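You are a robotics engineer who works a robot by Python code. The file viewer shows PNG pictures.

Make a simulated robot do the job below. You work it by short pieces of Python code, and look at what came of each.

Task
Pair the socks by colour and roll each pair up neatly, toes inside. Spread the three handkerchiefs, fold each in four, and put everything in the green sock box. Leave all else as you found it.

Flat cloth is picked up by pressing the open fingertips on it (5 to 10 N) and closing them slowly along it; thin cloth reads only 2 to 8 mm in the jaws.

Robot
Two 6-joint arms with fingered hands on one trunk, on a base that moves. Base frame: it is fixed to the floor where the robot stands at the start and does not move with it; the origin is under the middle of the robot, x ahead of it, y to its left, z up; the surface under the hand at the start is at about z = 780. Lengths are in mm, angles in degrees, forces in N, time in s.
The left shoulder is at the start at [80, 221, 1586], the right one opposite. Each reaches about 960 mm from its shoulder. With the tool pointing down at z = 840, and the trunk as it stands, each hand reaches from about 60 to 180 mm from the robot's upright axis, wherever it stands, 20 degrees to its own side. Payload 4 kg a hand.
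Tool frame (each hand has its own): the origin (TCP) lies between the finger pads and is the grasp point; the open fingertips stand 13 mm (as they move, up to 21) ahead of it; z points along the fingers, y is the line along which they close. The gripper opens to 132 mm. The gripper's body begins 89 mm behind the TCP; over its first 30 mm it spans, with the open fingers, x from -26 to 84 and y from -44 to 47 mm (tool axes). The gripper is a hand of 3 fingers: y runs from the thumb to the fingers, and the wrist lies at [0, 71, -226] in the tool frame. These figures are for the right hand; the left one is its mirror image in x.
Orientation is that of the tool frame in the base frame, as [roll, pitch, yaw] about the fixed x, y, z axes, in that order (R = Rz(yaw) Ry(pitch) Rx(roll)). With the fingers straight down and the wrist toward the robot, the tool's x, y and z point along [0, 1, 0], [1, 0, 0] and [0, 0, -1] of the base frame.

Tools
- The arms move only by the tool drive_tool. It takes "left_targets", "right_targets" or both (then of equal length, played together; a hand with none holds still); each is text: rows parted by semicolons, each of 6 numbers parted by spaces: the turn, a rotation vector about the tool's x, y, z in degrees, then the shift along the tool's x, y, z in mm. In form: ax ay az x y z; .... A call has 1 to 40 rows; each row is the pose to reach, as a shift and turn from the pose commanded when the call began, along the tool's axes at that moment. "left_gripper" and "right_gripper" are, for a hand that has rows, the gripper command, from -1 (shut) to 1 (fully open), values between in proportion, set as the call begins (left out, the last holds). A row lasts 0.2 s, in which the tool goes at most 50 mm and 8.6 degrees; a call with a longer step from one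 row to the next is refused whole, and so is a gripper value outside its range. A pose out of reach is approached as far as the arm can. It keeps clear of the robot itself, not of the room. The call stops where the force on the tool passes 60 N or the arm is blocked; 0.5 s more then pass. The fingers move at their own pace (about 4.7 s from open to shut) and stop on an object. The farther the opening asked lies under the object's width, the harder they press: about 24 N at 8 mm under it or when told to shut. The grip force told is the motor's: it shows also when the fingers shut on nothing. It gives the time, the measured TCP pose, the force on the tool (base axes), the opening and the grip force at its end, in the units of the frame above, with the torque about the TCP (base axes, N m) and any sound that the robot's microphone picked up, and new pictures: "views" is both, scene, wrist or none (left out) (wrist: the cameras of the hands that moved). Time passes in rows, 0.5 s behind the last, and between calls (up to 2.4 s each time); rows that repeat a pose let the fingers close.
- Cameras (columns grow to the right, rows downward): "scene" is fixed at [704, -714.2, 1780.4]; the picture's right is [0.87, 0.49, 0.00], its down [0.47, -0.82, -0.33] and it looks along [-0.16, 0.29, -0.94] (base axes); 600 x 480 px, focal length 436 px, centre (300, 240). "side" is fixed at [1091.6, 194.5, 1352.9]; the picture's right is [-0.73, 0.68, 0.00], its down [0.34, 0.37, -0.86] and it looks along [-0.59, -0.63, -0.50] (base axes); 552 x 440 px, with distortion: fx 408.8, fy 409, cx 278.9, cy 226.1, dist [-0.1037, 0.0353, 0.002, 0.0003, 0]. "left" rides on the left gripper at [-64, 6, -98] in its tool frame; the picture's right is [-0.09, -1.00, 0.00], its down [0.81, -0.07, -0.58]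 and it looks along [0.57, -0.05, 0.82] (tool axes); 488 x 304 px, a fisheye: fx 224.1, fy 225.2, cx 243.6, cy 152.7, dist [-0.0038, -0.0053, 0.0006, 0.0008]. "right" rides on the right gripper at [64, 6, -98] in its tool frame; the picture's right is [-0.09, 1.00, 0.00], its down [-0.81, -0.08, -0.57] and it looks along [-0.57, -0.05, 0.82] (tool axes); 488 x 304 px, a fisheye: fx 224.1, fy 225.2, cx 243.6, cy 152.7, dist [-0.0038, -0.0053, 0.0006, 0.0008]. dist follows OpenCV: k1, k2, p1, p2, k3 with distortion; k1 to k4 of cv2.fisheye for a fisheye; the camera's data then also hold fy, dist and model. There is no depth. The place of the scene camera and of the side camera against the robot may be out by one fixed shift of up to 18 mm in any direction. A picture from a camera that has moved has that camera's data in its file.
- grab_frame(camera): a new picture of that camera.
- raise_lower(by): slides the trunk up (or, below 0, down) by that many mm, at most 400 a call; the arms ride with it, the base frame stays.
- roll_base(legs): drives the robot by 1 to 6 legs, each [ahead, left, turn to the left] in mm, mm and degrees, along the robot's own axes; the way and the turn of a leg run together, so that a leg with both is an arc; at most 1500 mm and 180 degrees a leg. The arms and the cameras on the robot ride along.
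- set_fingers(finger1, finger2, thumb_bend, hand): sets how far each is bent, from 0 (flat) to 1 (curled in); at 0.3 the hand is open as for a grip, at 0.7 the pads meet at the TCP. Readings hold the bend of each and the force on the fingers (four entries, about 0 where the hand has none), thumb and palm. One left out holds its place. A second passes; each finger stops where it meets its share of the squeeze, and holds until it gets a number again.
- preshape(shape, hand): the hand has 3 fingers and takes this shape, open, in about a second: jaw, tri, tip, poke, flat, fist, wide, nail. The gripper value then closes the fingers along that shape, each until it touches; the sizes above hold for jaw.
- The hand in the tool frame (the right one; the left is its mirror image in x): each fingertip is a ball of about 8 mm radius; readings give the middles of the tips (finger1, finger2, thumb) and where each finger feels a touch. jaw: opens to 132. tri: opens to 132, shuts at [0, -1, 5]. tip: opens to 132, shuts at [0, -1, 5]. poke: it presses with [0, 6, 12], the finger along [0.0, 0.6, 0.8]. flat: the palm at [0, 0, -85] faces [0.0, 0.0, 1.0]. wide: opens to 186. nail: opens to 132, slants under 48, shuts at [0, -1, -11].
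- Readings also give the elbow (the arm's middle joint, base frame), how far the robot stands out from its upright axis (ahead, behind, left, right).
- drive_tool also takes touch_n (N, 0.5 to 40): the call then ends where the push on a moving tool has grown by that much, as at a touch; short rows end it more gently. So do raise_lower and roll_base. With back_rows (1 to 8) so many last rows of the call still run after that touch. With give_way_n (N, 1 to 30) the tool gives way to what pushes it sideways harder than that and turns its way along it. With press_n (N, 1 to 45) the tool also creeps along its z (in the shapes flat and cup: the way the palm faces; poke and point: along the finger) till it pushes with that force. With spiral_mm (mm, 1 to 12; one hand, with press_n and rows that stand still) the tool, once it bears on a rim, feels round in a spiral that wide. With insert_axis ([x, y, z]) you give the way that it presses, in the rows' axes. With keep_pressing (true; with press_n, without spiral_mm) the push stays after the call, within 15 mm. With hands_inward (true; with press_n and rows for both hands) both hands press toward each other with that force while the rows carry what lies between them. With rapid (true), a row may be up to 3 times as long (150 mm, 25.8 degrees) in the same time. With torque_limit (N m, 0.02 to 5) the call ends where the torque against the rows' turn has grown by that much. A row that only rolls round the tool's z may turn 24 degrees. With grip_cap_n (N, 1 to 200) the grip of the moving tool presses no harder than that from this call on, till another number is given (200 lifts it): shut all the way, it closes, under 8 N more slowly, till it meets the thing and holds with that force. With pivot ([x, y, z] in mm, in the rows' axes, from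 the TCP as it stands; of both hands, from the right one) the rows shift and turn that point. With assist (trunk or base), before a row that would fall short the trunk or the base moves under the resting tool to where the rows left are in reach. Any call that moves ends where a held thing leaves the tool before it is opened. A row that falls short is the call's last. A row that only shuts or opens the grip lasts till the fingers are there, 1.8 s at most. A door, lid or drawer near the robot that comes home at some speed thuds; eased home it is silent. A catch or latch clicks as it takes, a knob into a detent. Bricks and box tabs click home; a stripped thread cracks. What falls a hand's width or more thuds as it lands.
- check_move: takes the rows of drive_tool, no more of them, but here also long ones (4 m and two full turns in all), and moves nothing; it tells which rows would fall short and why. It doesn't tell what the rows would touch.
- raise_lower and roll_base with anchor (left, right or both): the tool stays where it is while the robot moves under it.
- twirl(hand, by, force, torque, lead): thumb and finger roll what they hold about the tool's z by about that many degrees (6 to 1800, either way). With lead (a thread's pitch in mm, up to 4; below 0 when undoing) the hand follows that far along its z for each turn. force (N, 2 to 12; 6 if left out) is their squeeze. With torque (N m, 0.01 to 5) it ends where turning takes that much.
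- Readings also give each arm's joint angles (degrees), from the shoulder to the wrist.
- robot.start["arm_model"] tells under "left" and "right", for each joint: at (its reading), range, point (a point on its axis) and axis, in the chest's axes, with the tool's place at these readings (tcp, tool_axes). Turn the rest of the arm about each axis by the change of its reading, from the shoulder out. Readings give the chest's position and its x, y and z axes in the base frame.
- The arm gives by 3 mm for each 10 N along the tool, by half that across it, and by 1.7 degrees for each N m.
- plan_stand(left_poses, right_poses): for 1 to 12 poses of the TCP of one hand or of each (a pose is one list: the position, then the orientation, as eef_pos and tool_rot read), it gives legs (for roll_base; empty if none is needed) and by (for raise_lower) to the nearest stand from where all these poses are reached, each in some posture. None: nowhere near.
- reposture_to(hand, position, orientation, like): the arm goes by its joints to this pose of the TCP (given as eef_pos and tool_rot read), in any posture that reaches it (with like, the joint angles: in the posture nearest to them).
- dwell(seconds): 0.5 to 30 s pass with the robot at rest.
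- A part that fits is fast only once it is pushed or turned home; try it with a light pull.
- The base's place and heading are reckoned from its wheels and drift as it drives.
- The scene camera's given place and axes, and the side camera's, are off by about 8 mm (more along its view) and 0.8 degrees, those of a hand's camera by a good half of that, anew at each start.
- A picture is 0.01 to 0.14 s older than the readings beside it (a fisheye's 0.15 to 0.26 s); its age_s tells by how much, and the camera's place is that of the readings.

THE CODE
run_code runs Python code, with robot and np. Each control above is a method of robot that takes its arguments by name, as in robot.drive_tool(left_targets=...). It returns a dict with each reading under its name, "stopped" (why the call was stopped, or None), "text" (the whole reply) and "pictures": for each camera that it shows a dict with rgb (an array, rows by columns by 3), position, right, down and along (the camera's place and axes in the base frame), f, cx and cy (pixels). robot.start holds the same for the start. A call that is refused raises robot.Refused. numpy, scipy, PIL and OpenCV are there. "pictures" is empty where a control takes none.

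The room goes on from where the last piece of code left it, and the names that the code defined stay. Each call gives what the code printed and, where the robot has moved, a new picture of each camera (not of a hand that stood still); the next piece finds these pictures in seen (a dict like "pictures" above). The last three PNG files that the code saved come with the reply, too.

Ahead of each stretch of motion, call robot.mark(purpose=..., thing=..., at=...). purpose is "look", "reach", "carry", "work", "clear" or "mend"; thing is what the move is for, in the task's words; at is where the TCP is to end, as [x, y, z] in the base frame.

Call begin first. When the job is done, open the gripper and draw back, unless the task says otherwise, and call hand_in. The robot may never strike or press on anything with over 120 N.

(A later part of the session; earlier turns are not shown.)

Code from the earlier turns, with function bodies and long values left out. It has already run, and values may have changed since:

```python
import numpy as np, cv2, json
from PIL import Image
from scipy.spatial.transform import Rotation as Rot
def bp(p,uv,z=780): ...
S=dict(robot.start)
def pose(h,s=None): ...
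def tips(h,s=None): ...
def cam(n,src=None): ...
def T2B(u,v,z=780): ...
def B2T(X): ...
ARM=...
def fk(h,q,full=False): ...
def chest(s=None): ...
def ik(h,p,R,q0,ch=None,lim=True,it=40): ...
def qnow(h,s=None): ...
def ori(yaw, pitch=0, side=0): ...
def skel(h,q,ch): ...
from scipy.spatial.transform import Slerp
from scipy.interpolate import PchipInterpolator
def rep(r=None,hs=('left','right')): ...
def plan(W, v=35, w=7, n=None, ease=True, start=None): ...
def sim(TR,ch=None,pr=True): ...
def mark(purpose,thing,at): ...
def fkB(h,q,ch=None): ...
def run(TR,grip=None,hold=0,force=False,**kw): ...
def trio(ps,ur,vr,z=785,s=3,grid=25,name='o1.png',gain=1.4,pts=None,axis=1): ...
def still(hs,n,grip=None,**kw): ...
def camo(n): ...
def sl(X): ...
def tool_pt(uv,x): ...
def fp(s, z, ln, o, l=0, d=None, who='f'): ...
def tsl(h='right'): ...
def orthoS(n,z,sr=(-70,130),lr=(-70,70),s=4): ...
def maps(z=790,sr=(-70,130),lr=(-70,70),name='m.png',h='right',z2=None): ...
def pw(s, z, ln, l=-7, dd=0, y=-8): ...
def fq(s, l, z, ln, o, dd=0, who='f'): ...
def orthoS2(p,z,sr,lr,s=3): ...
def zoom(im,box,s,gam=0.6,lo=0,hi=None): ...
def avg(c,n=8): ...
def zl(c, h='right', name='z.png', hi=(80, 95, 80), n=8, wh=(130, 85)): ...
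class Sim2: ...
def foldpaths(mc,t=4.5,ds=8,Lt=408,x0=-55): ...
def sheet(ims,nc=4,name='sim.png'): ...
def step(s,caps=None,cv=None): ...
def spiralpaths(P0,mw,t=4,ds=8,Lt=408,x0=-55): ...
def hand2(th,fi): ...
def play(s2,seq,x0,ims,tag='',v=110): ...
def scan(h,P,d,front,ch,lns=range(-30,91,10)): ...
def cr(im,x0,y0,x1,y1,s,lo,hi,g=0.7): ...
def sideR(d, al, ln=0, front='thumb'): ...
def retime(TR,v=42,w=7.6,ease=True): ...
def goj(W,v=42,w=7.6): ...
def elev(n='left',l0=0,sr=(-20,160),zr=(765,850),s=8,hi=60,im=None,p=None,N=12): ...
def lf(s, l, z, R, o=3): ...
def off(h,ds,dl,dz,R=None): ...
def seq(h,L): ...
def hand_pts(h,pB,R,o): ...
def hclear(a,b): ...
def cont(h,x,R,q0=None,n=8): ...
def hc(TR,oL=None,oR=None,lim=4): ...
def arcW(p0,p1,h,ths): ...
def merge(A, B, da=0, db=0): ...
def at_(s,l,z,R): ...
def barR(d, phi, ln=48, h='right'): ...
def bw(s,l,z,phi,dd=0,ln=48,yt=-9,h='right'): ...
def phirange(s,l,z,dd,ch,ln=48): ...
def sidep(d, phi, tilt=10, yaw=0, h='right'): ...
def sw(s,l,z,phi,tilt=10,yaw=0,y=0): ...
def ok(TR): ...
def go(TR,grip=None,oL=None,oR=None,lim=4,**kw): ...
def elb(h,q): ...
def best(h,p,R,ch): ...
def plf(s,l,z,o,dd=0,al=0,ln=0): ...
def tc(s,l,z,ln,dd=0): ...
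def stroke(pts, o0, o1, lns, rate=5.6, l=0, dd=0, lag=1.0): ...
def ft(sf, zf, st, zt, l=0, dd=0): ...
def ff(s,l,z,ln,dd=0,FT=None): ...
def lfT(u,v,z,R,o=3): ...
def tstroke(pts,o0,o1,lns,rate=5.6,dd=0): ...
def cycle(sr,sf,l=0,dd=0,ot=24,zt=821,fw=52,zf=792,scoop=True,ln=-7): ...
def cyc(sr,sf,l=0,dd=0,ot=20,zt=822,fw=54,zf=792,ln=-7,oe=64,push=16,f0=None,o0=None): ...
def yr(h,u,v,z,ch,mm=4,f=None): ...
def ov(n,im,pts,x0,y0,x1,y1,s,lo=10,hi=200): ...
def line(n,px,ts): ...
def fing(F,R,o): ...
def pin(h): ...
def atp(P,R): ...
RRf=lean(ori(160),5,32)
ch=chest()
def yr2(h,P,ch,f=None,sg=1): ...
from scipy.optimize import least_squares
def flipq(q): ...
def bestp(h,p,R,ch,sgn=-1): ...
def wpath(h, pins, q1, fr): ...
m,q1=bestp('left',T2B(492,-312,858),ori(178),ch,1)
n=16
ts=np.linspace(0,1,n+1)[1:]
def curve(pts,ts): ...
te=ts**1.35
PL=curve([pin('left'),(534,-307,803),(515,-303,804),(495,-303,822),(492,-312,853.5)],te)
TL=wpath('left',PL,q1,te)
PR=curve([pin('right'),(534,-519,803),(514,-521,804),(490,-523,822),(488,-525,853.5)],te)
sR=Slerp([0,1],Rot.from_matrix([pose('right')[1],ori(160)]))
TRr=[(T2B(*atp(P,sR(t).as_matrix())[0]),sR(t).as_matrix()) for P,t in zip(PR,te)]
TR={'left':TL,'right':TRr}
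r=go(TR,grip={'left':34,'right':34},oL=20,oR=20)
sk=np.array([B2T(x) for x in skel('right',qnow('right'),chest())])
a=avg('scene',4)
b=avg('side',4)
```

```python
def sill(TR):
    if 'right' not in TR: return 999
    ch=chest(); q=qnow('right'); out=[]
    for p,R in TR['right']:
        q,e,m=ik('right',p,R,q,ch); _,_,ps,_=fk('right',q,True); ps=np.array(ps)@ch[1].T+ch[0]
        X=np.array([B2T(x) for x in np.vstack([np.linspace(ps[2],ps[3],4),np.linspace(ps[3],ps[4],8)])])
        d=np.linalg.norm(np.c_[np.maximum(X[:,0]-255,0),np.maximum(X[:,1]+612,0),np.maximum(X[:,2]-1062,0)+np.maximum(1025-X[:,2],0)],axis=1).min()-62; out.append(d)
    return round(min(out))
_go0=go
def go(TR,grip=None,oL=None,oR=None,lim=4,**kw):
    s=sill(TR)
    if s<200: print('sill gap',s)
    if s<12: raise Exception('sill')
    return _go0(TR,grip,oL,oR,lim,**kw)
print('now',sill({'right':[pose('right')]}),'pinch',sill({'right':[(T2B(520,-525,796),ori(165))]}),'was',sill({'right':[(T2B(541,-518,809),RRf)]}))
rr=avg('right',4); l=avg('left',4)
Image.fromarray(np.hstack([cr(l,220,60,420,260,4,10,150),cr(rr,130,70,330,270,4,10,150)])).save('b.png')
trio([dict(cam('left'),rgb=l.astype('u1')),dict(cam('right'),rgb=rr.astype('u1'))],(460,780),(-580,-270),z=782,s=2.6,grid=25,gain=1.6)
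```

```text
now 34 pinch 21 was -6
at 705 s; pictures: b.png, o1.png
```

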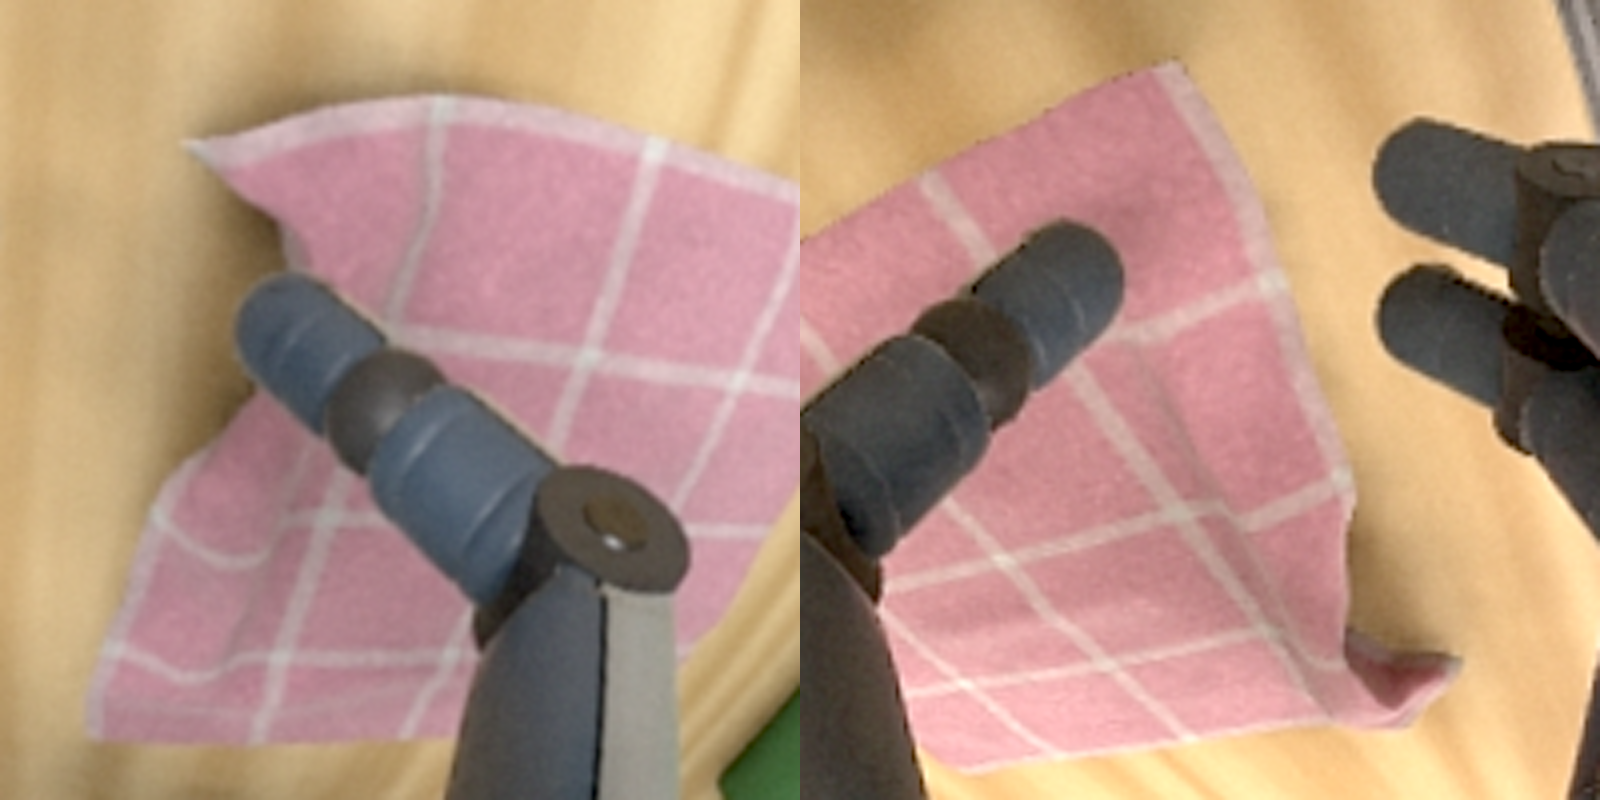

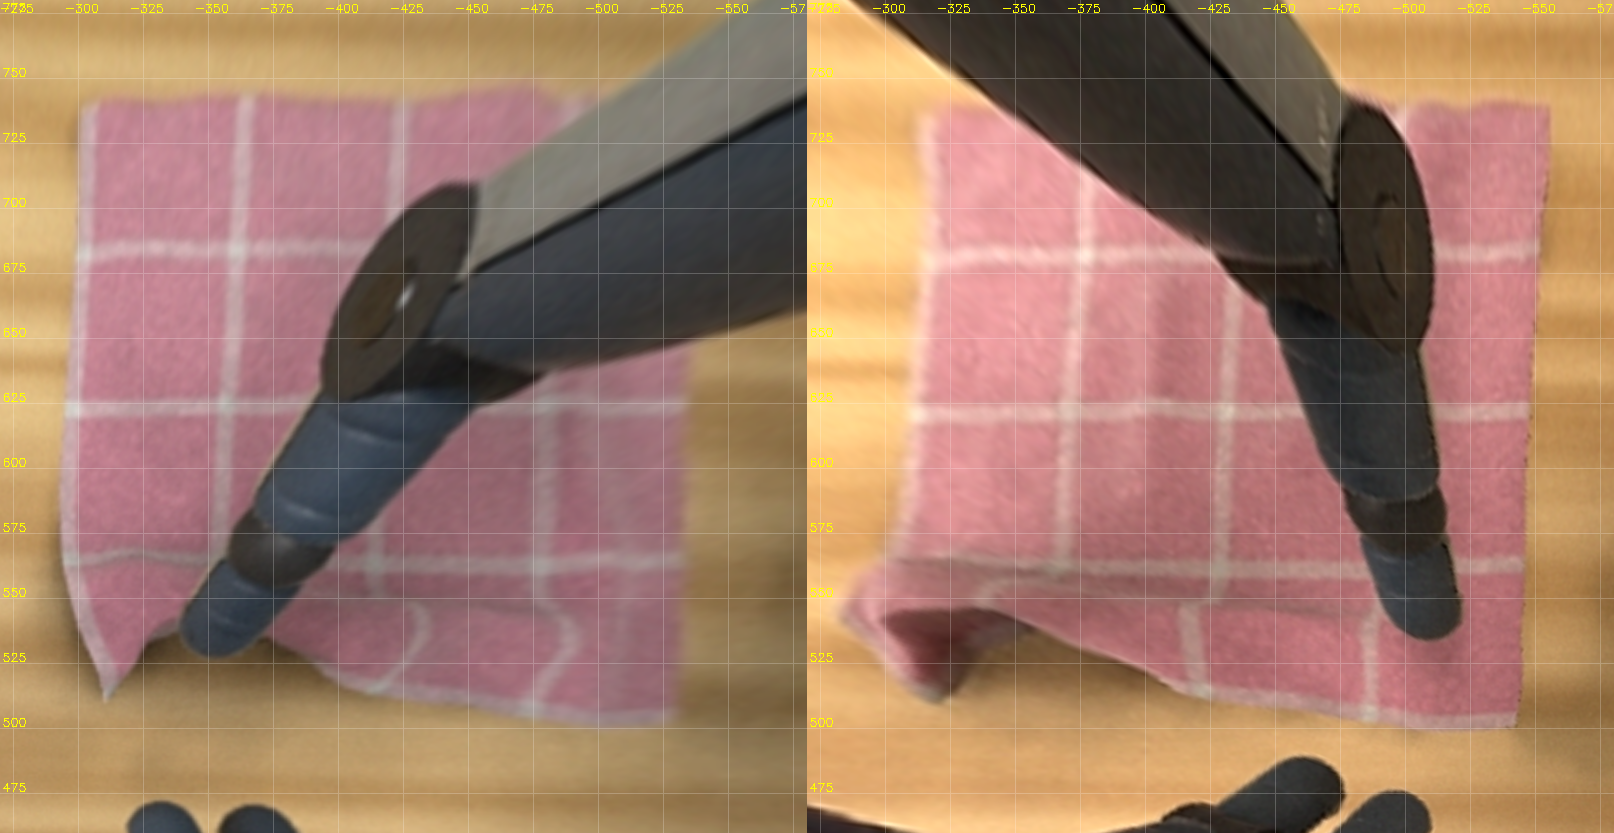

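```python
def thumb(P,R,o): return (tuple(B2T(T2B(*P)-R@np.array([0,-(o+16)/2,4.]))),R)
RLv=ori(182); RRv=ori(168); RLs=ori(182,6)
W={'left':[thumb((519,-311,815),RLs,28),thumb((518,-311,791),RLs,28)],'right':[thumb((532,-522,815),RRv,28),thumb((531,-522,791),RRv,28)]}
TR=plan(W,v=12,w=5)
mark('work','pink handkerchief',(500,-300,795))
r=go(TR,grip={'left':28,'right':28},oL=28,oR=28); rep(r,['left','right']); print([np.round(B2T(t),1) for h in('left','right') for t in tips(h)])
rr=avg('right',2); l=avg('left',2)
Image.fromarray(np.hstack([cr(l,170,20,370,220,4,10,150),cr(rr,130,20,330,220,4,10,150)])).save('b.png')
```

```text
sill gap 19
hand gap [92, 90, 89, 89, 90, 90, 90, 90] lowest 780
sim left 8 rows, err 0.2 margins [ 49.  48.  46.  16.  51. 103.] end [-54. -13.  88. 147.  59.  69.]
sim right 8 rows, err 0.3 margins [ 94.  31.  36. 135.  71.  30.] end [ -11.  -29.   98.  -26.  -34. -140.]
arm clearance 189
  > left joints allow a turn about the tool's z of: [20.0, -90.0]
  > right joints allow a turn about the tool's z of: [330.0, 0.0]
left T [ 496.5 -312.   797.4] yaw -178 z [-0.1  -0.   -0.99] F [-0.2  0.9  0.8] open 28.7 grip 0.1 tips [[-11.6, 21.5, 4.6], [12.9, 21.9, 5.5], [0.3, -22.7, 4.2]] ff [0.0, 0.0, 0.1, 0.1, 0.0, 0.0] q [-54. -13.  89. 147.  59.  69.]
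right T [ 509.7 -517.7  795.1] yaw 168 z [ 0.  0. -1.] F [0.2 0.6 0.1] open 27.4 grip 0.1 tips [[11.2, 22.3, 4.0], [-12.2, 21.6, 4.5], [-0.4, -23.3, 4.1]] ff [0.1, 0.0, 0.0, 0.0, 0.0, 0.0] q [ -12.  -29.   98.  -27.  -34. -139.]
t 706.7 chest [ 211. -312. 1527.] [112.0, -360.5, -17.5]
[array([ 474.3, -301. ,  795.1]), array([ 474.5, -325.5,  794.2]), array([ 518.6, -311.6,  790.9]), array([ 485.5, -524. ,  791.1]), array([ 491. , -501.3,  790.6]), array([ 532.5, -522.1,  791. ])]
at 707 s; pictures: scene, right, left, side, b.png
```

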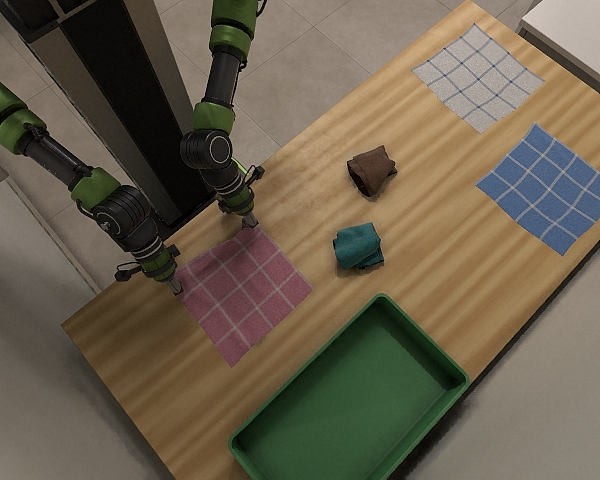

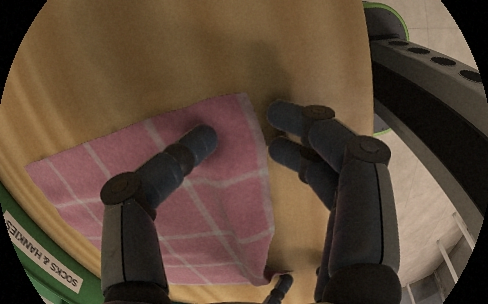

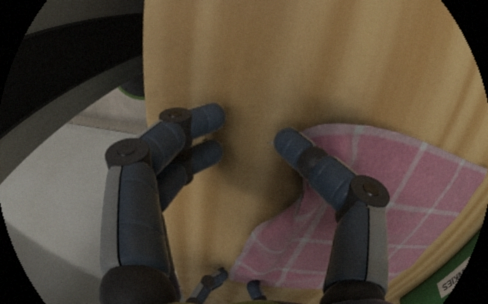

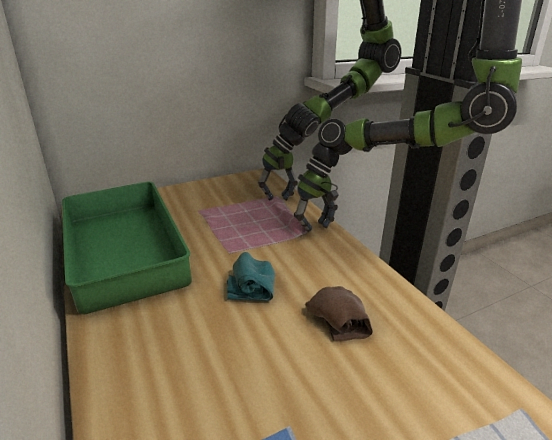

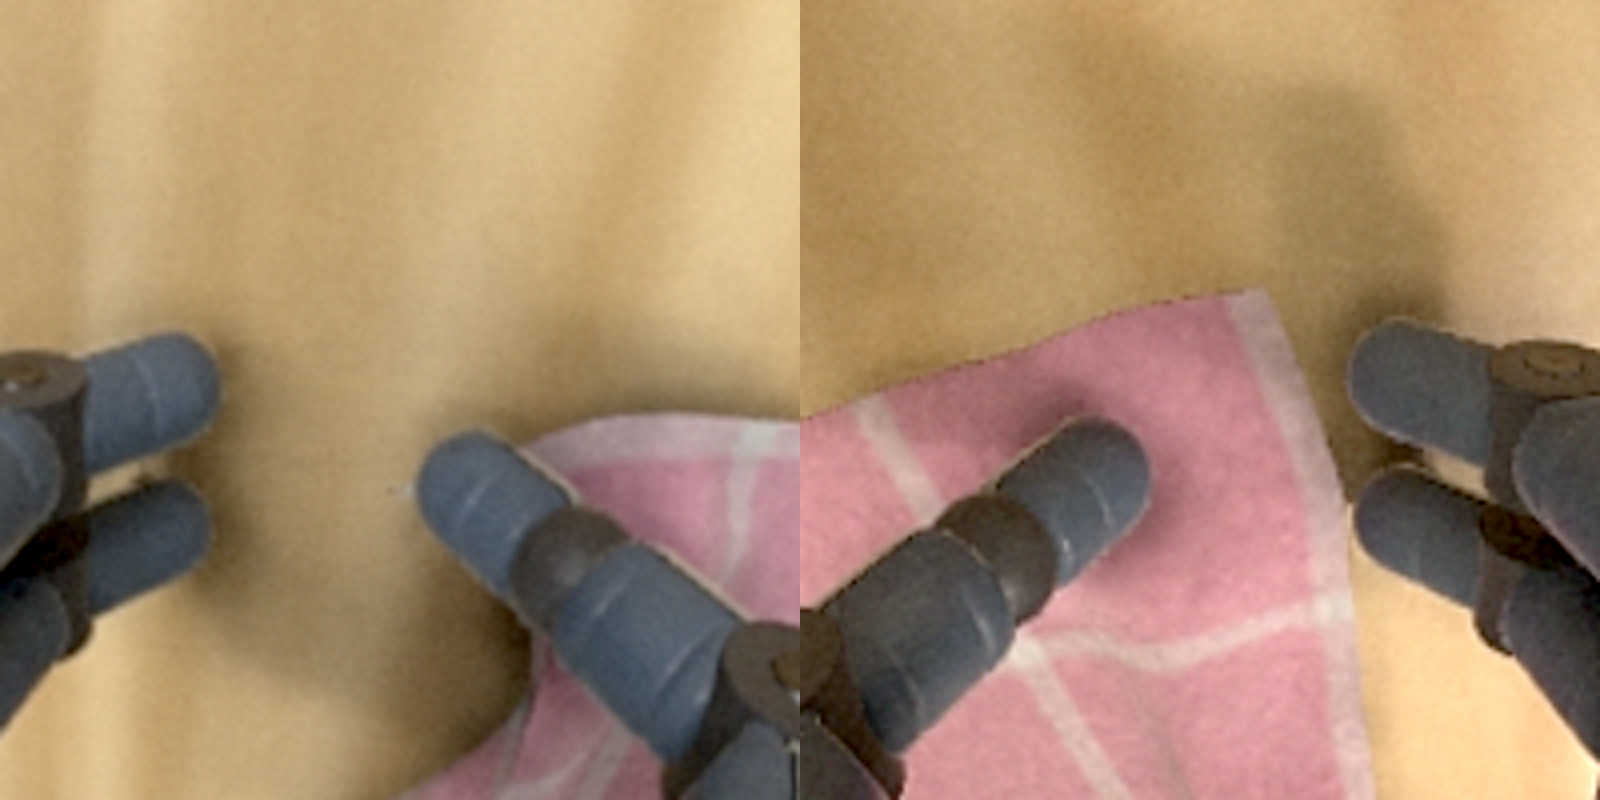

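```python
def shiftrows(h,ds):
    p,R=pose(h); return [(p+T2B(*d),R) for d in ds]
TR={'left':shiftrows('left',[(0,0,0)]*2+[(-4.2*i,3.6*i,0) for i in range(1,6)]),'right':shiftrows('right',[(0,0,0)]*7)}
r=go(TR,oL=28,oR=28,press_n=3); rep(r,['left','right']); print([np.round(B2T(t),1) for h in('left','right') for t in tips(h)])
rr=avg('right',2); l=avg('left',2); a=avg('scene',3)
Image.fromarray(np.hstack([cr(l,170,60,420,304,3.2,10,150),cr(rr,130,60,380,304,3.2,10,150)])).save('b.png')
trio([dict(camo('scene'),rgb=a.astype('u1'))],(450,800),(-600,-250),z=782,s=2.3,grid=50,gain=1.3)
```

```text
sill gap 19
hand gap [90, 90, 94, 97, 101, 105, 109] lowest 781
sim left 7 rows, err 0.0 margins [ 51.  49.  56.  17.  56. 101.] end [-56. -17.  91. 147.  59.  71.]
sim right 7 rows, err 0.0 margins [ 96.  37.  49. 138.  81.  32.] end [ -11.  -29.   98.  -26.  -34. -140.]
arm clearance 191
  > left joints allow a turn about the tool's z of: [30.0, -90.0]
  > right joints allow a turn about the tool's z of: [330.0, 0.0]
left T [ 475.7 -294.   797.4] yaw -178 z [-0.1  -0.   -0.99] F [0.7 0.4 1.2] open 28.4 grip 0.1 tips [[-11.6, 21.5, 4.6], [12.9, 21.9, 5.5], [0.3, -22.7, 4.2]] ff [0.0, 0.0, 0.0, 0.0, 0.1, 0.1] q [-56. -17.  92. 146.  59.  72.]
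right T [ 510.  -517.6  794.6] yaw 168 z [ 0.  0. -1.] F [-0.2  0.6  4.1] open 27.7 grip 0.0 tips [[11.2, 22.3, 4.0], [-12.2, 21.6, 4.5], [-0.4, -23.3, 4.1]] ff [0.1, 0.0, 0.0, 0.0, 0.1, 0.0] q [ -12.  -29.   98.  -27.  -34. -138.]
t 708.8 chest [ 211. -312. 1527.] [112.0, -360.5, -17.5]
[array([ 453.5, -283. ,  795. ]), array([ 453.7, -307.5,  794.2]), array([ 497.8, -293.7,  790.9]), array([ 485.9, -523.9,  790.5]), array([ 491.5, -501.1,  790. ]), array([ 532.9, -522. ,  790.6])]
at 709 s; pictures: scene, left, side, b.png, o1.png
```

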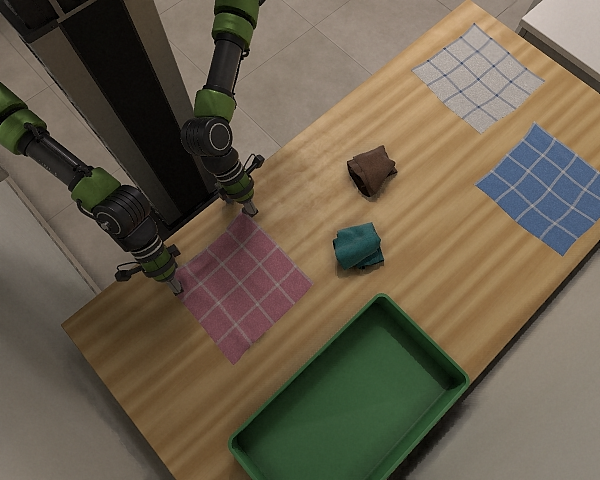

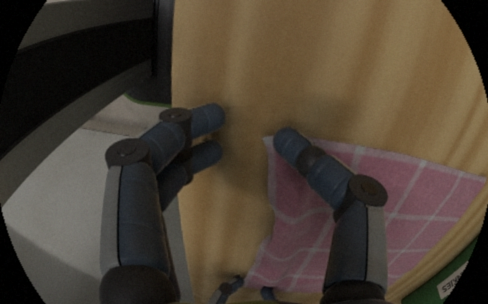

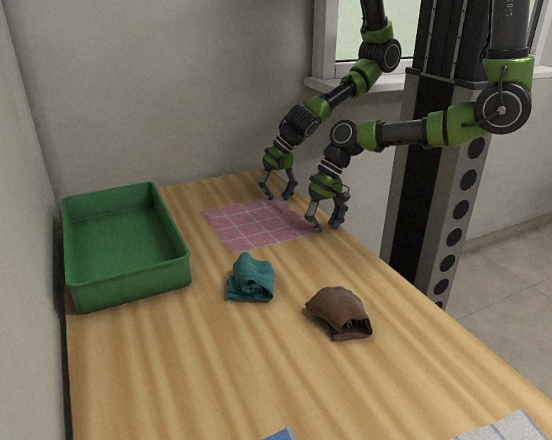

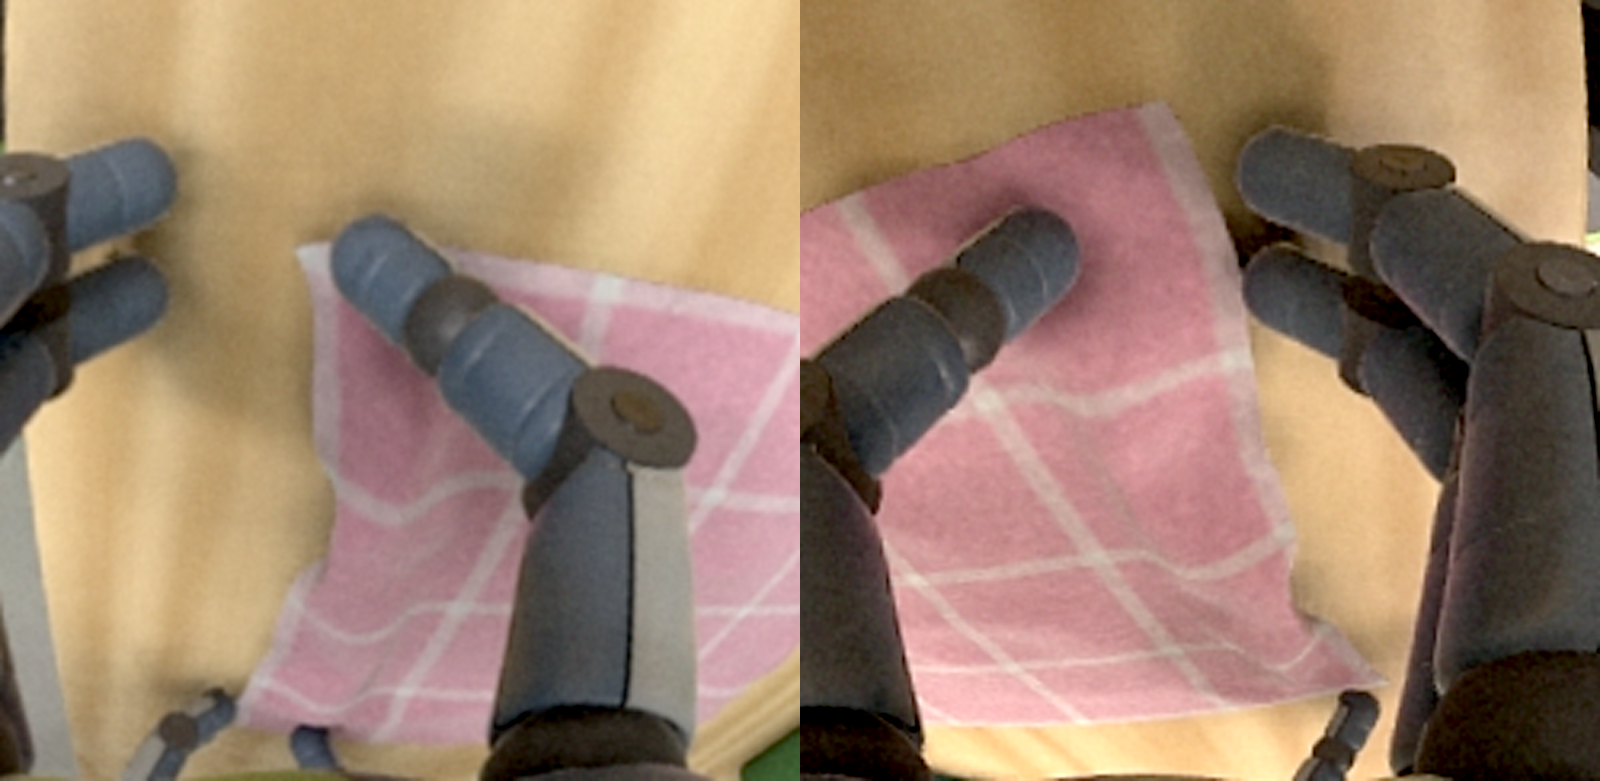

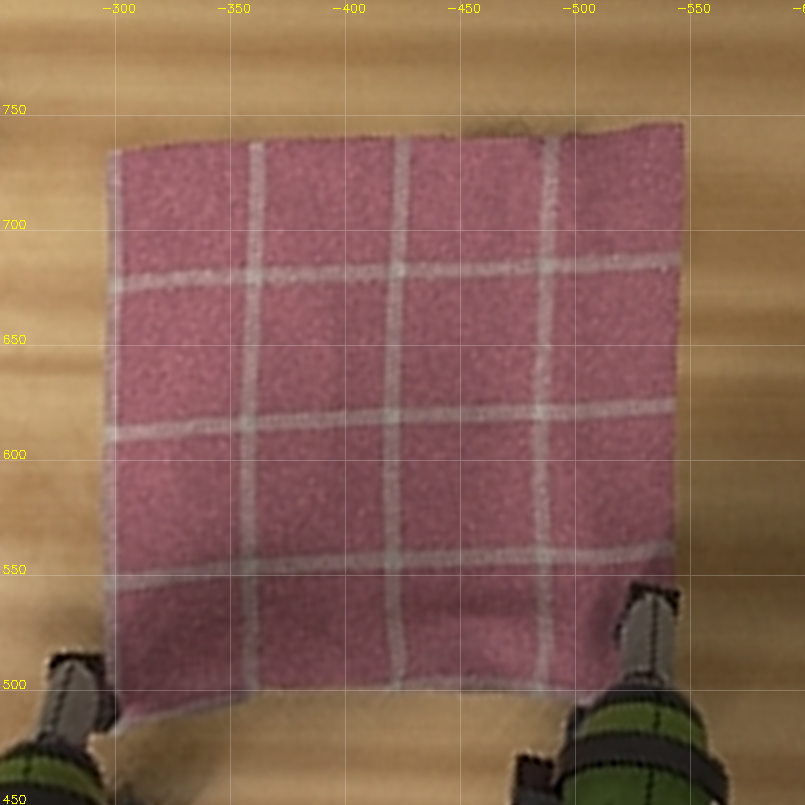

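```python
print('left cam corner',B2T(bp(dict(cam('left')),np.array([170+297/3.2,60+245/3.2]),782)).round(1),'right cam corner',B2T(bp(cam('right'),np.array([130+(1167-800)/3.2,60+100/3.2]),782)).round(1))
TR=plan({'left':[thumb((500,-297,801),ori(182,5),28),thumb((513,-311,802),ori(183,2),28),thumb((517,-315,791),ori(183),28)]},v=10,w=5)
mark('reach','pink handkerchief',(495,-316,795))
r=go(TR,oL=28,oR=28)
def pinch(hs,o,press=7,frac=1.0,n=8):
    # close with the thumb (frac=1) staying where it is
    r=still(hs,2,press_n=press); TR={}
    for h in hs:
        p,R=pose(h); TR[h]=[(p-R[:,1]*frac*min(o/2+4,2.8*(i+1)),R) for i in range(n)]
    return run(TR,grip={h:0 for h in hs},press_n=press)
r=pinch(['left','right'],28); rep(r,['left','right'])
rr=avg('right',2); l=avg('left',2)
Image.fromarray(np.hstack([cr(l,150,40,350,240,4,10,150),cr(rr,140,40,340,240,4,10,150)])).save('b.png')
```

```text
left cam corner [ 485.8 -295.2  782. ] right cam corner [ 502.7 -543.3  782. ]
hand gap [107, 104, 99, 92, 87, 85, 84] lowest 780
sim left 7 rows, err 0.2 margins [48. 49. 54. 17. 54. 92.] end [-59. -14.  87. 139.  60.  80.]
arm clearance 182
sim left 8 rows, err 0.1 margins [48. 53. 60. 25. 55. 92.] end [-56. -12.  86. 139.  58.  77.]
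sim right 8 rows, err 0.1 margins [ 96.  37.  50. 137.  82.  29.] end [  -9.  -27.   96.  -24.  -33. -143.]
arm clearance 183
  > left joints allow a turn about the tool's z of: [30.0, -100.0]
  > right joints allow a turn about the tool's z of: [330.0, 0.0]
left T [ 511.9 -315.8  794.8] yaw -177 z [-0. -0. -1.] F [-3.  -0.1  7.4] open 0.0 grip 23.9 tips [[-11.8, 6.0, 5.4], [11.7, 7.5, 5.7], [-0.4, -3.2, 2.8]] ff [0.0, 7.4, 0.1, 0.0, 0.0, 0.1] q [-56. -13.  86. 139.  58.  77.]
right T [ 526.6 -520.6  794.9] yaw 168 z [ 0.  0. -1.] F [-2.   2.6  4.2] open 0.0 grip 24.4 tips [[11.9, 5.4, 5.9], [-11.4, 4.9, 5.7], [0.1, -3.7, 3.5]] ff [0.1, 0.0, 0.0, 0.0, 0.1, 0.0] q [  -9.  -27.   97.  -24.  -34. -143.]
t 713.7 chest [ 210. -312. 1526.] [111.9, -360.5, -17.5]
at 714 s; pictures: scene, right, left, side, b.png
```

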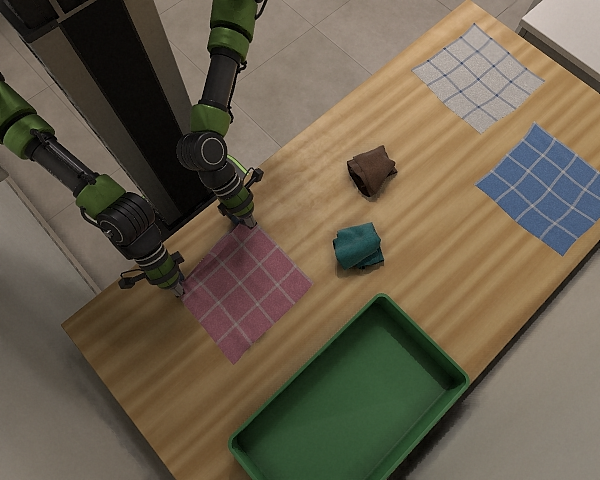

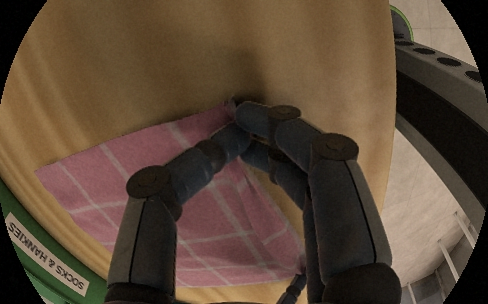

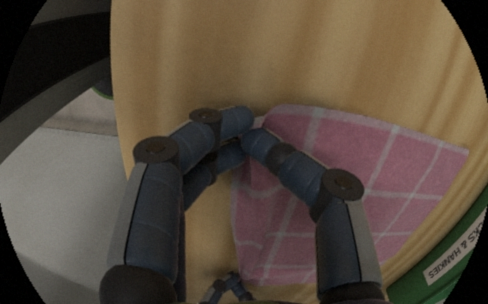

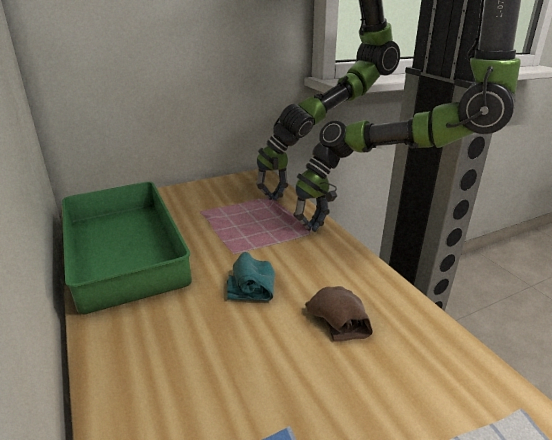

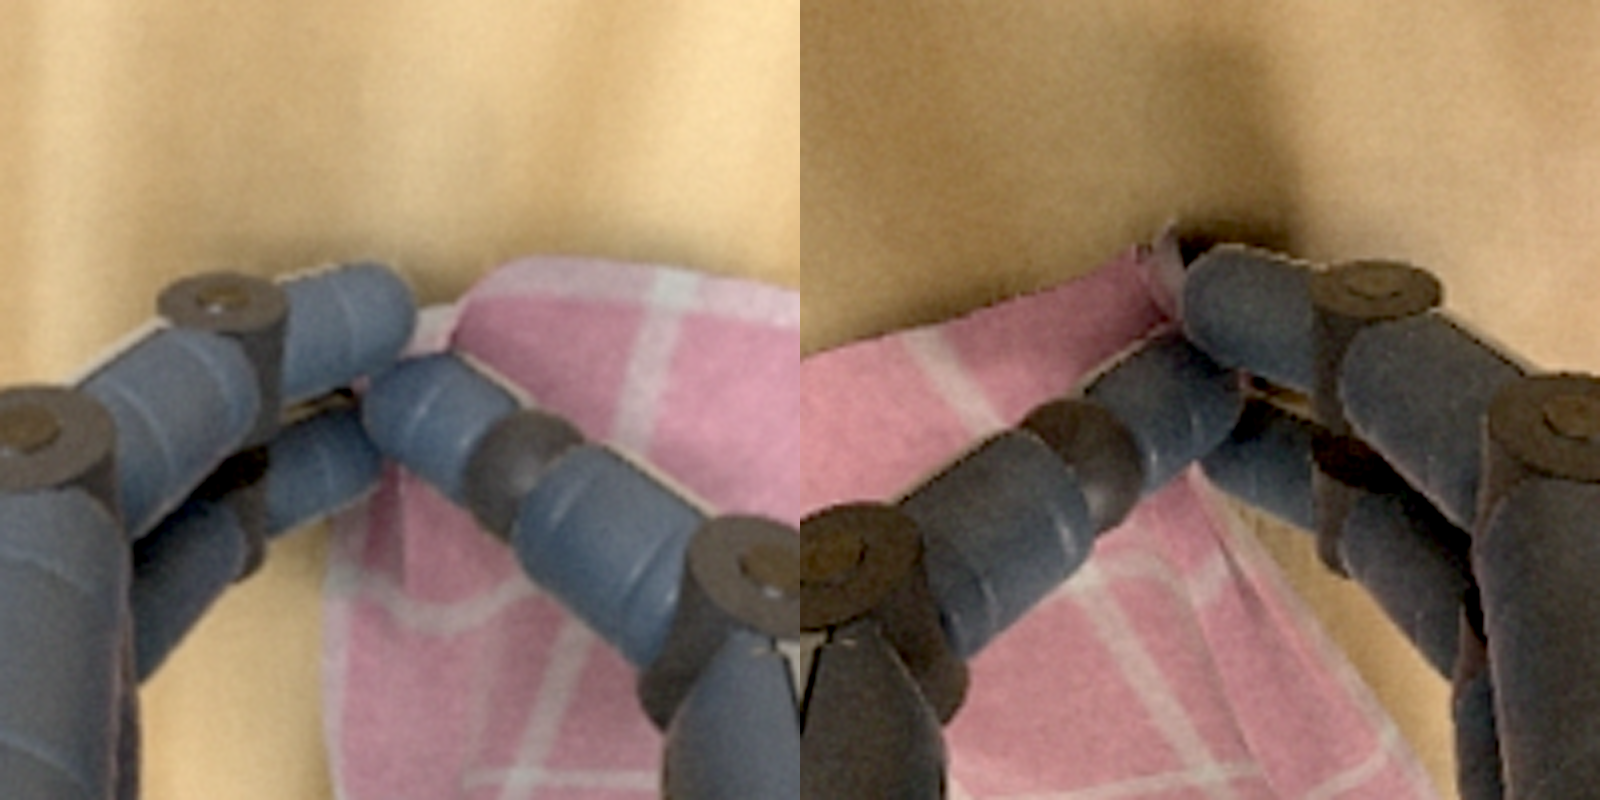

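```python
def tq(h):
    p,R=pose(h); return (R.T@np.array(S[h+'_wrist_torque'])).round(3), np.round(S[h+'_ft_force'],1)
RLv=ori(183,3)
TR=plan({'left':[((512,-316,806),ori(183,1)),((512,-316,809),RLv),((512,-316,806),RLv),((512,-316,797),RLv)]},n=8)
mark('mend','pink handkerchief',(512,-316,795))
r=go(TR,grip={'left':27},oL=28,oR=0); print(tq('left'))
r=still(['left'],3,press_n=8); print(tq('left')); rep(r,['left'])
l=avg('left',2); rr=avg('right',3)
Image.fromarray(np.hstack([cr(l,150,40,350,240,4,10,150),cr(rr,190,70,290,170,8,5,110)])).save('b.png')
```

```text
hand gap [88, 88, 88, 88, 88, 88, 88, 88] lowest 780
sim left 8 rows, err 0.1 margins [51. 53. 58. 20. 55. 96.] end [-54. -12.  86. 144.  59.  72.]
arm clearance 186
(array([ 0.161,  0.117, -0.015]), array([0.8, 2. , 4. ]))
(array([ 0.272,  0.153, -0.034]), array([1.2, 2.8, 7.6]))
  > left joints allow a turn about the tool's z of: [30.0, -100.0]
left T [ 513.2 -314.5  795.4] yaw -177 z [-0.05  0.   -1.  ] F [0.3 3.  7.6] open 27.7 grip 0.0 tips [[-11.9, 22.0, 4.7], [12.7, 22.2, 5.2], [-0.2, -22.6, 4.2]] ff [0.1, 0.1, 0.0, 0.1, 7.8, 0.1] q [-54. -12.  86. 143.  59.  73.]
t 716.9 chest [ 210. -311. 1527.] [112.0, -360.5, -17.5]
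at 717 s; pictures: scene, left, side, b.png
```

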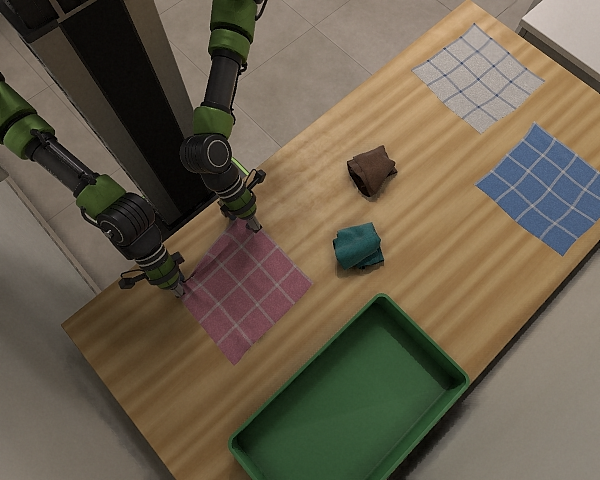

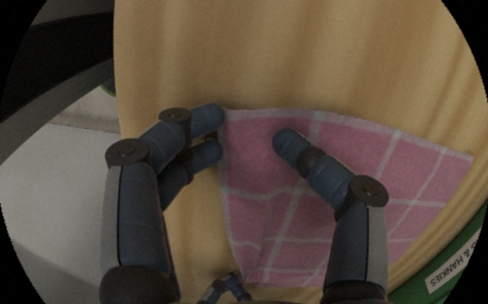

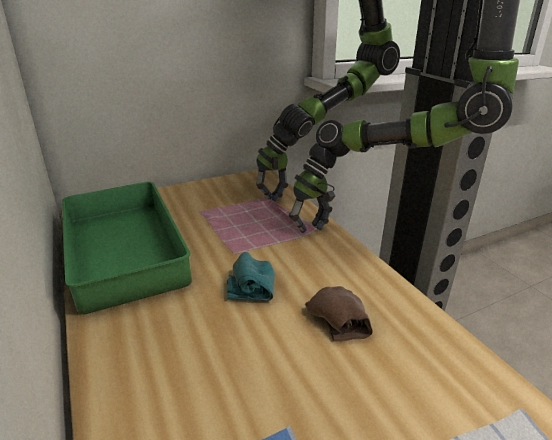

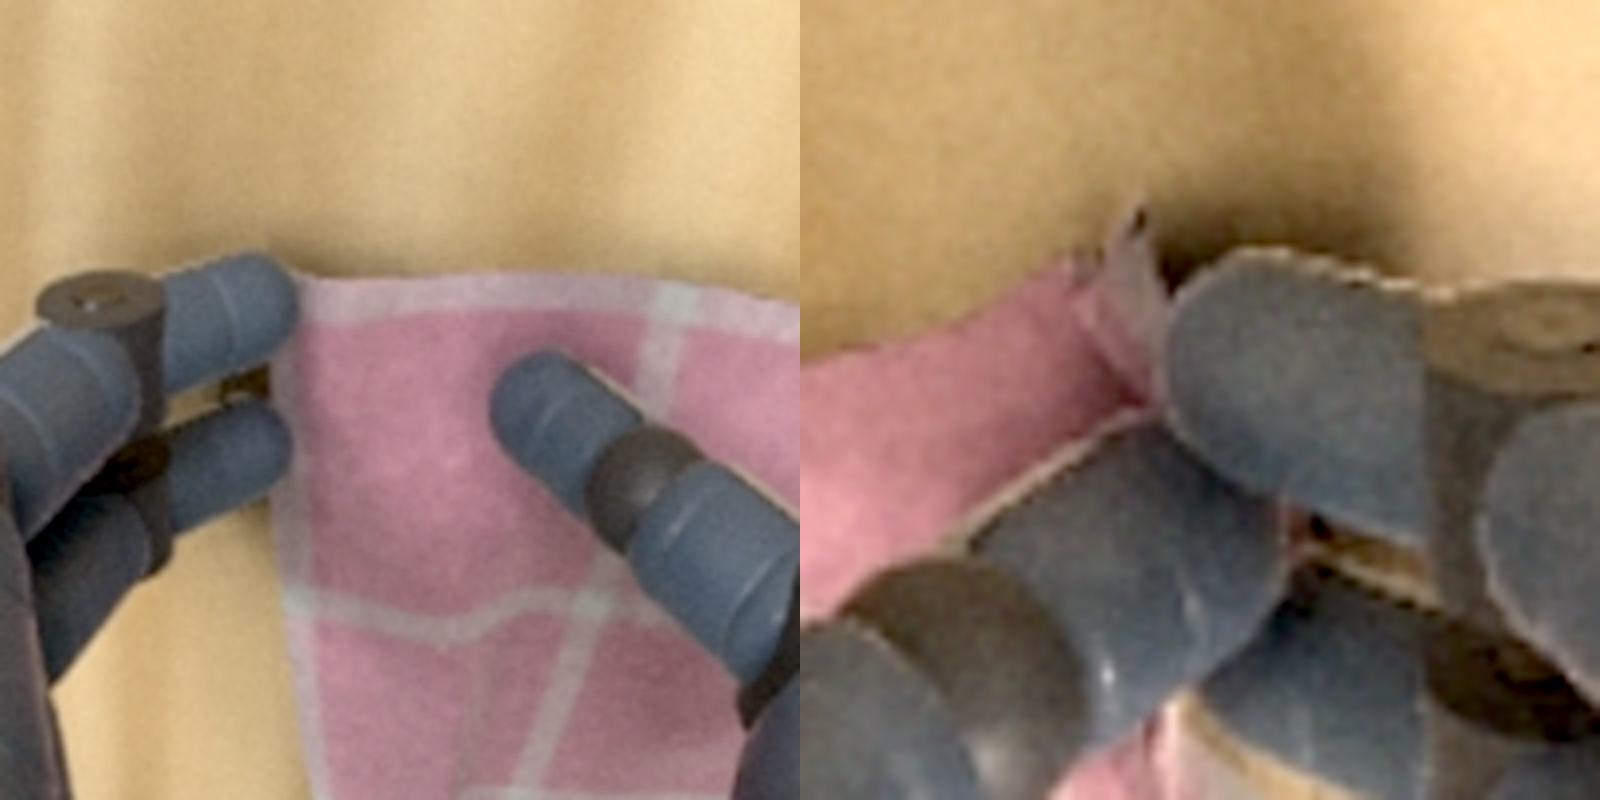

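```python
def pinch2(spec,press=8,frac=0.7,n=8,l0=1.3,l1=6):
    # spec: {hand:(yaw,opening)}; level the tips, then close, tipping onto the thumb as the gap shrinks
    TR={}
    for h,(yw,o) in spec.items():
        p,R=pose(h); TR[h]=[(p,ori(yw,l0))]*3
    r=run(TR,press_n=press); print({h:(tq(h),S[h+'_finger forces']) for h in spec})
    TR={}
    for h,(yw,o) in spec.items():
        p,R=pose(h); y=ori(yw)[:,1]; TR[h]=[]
        for i in range(n):
            oo=max(-6,o-5.6*(i+1)); sep=max(oo+16,12); ln=min(l1,np.degrees(np.arctan2(np.tan(np.radians(l0))*(o+16)+0.7*(1-max(oo,0)/o),sep)))
            TR[h].append((p-y*frac*(o-oo)/2,ori(yw,ln)))
    return run(TR,grip={h:0 for h in spec},press_n=press)
r=pinch2({'left':(183,27.7)}); rep(r,['left']); print(tq('left'))
l=avg('left',3)
Image.fromarray(cr(l,170,60,330,220,6,10,150)).save('b.png')
```

```text
sim left 3 rows, err 0.1 margins [52. 54. 61. 23. 57. 97.] end [-55. -12.  86. 141.  58.  75.]
arm clearance 188
{'left': ((array([ 0.274,  0.027, -0.05 ]), array([-0.4,  2.7,  7.8])), [0.0, 0.0, 0.0, 0.0, 7.6, 0.1])}
sim left 8 rows, err 0.2 margins [53. 54. 61. 16. 57. 98.] end [-50. -10.  85. 148.  58.  66.]
arm clearance 188
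  > left joints allow a turn about the tool's z of: [20.0, -100.0]
left T [ 524.9 -314.8  794.5] yaw -177 z [-0.11 -0.01 -0.99] F [-0.8  0.6  5.3] open 0.0 grip 24.3 tips [[-12.3, 2.0, 5.1], [11.8, 4.4, 5.5], [0.8, -5.2, 3.2]] ff [0.0, 0.2, 0.1, 0.1, 0.0, 0.0] q [-50. -10.  85. 149.  57.  66.]
t 720.0 chest [ 210. -312. 1527.] [111.9, -360.5, -17.5]
(array([0.057, 0.187, 0.052]), array([-0.6,  0.8,  5.3]))
at 720 s; pictures: scene, left, side, b.png
```

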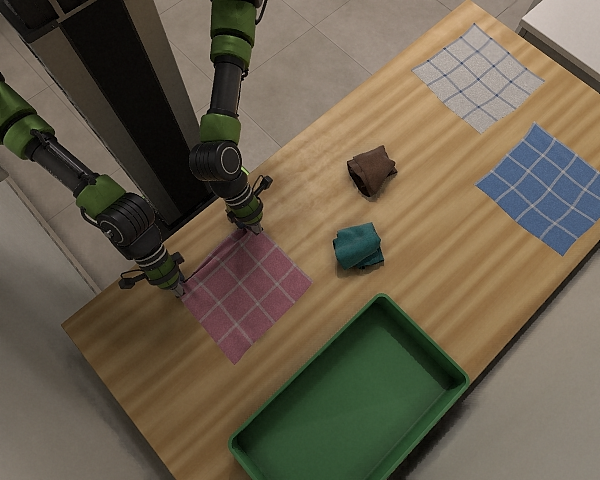

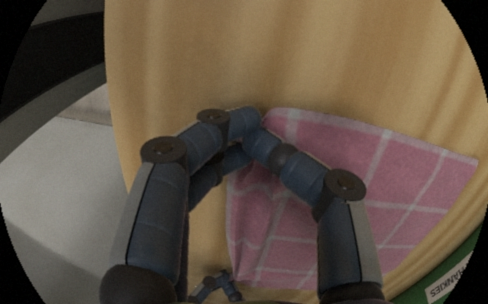

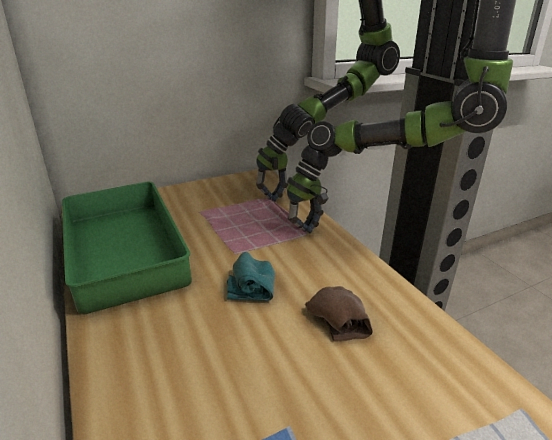

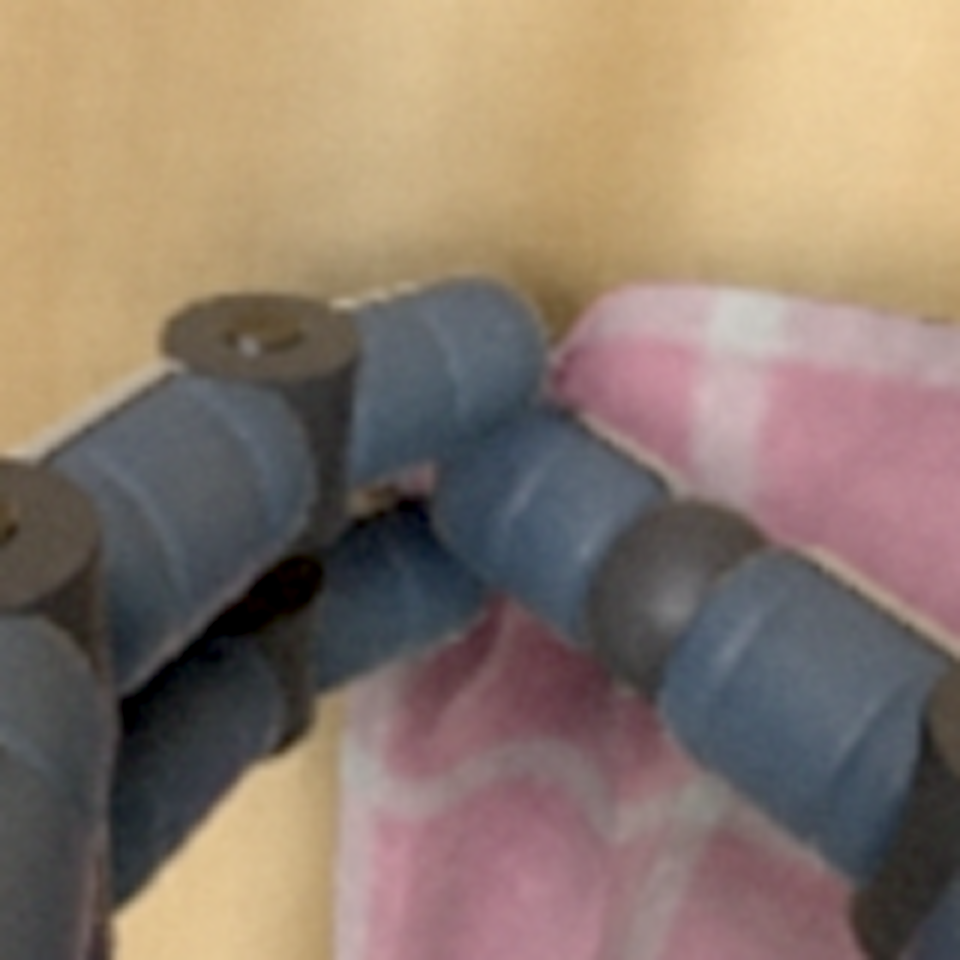

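```python
TR=plan({'left':[((524,-315,806),ori(183,3)),((523,-315,808),ori(183,-0.7))]},n=7)
mark('mend','pink handkerchief',(523,-315,795))
r=go(TR,grip={'left':30},oL=28,oR=0); rep(r,['left'])
l=avg('left',3); a=avg('scene',3)
trio([dict(cam('left'),rgb=l.astype('u1')),dict(camo('scene'),rgb=a.astype('u1'))],(470,600),(-400,-270),z=782,s=6,grid=10,gain=1.6)
```

```text
hand gap [92, 91, 90, 89, 89, 89, 89] lowest 780
sim left 7 rows, err 0.1 margins [52. 54. 59. 16. 56. 98.] end [-55. -12.  88. 140.  59.  74.]
arm clearance 187
  > left joints allow a turn about the tool's z of: [30.0, -100.0]
left T [ 522.7 -314.3  805.6] yaw -177 z [ 0.01  0.   -1.  ] F [-0.7  0.4 -0.5] open 29.7 grip 0.0 tips [[-12.6, 22.7, 4.5], [12.1, 23.5, 5.9], [0.1, -24.7, 4.5]] ff [0.0, 0.1, 0.0, 0.0, 0.0, 0.0] q [-55. -13.  88. 139.  59.  75.]
t 721.9 chest [ 211. -312. 1527.] [112.0, -360.5, -17.5]
at 722 s; pictures: scene, left, side, o1.png
```

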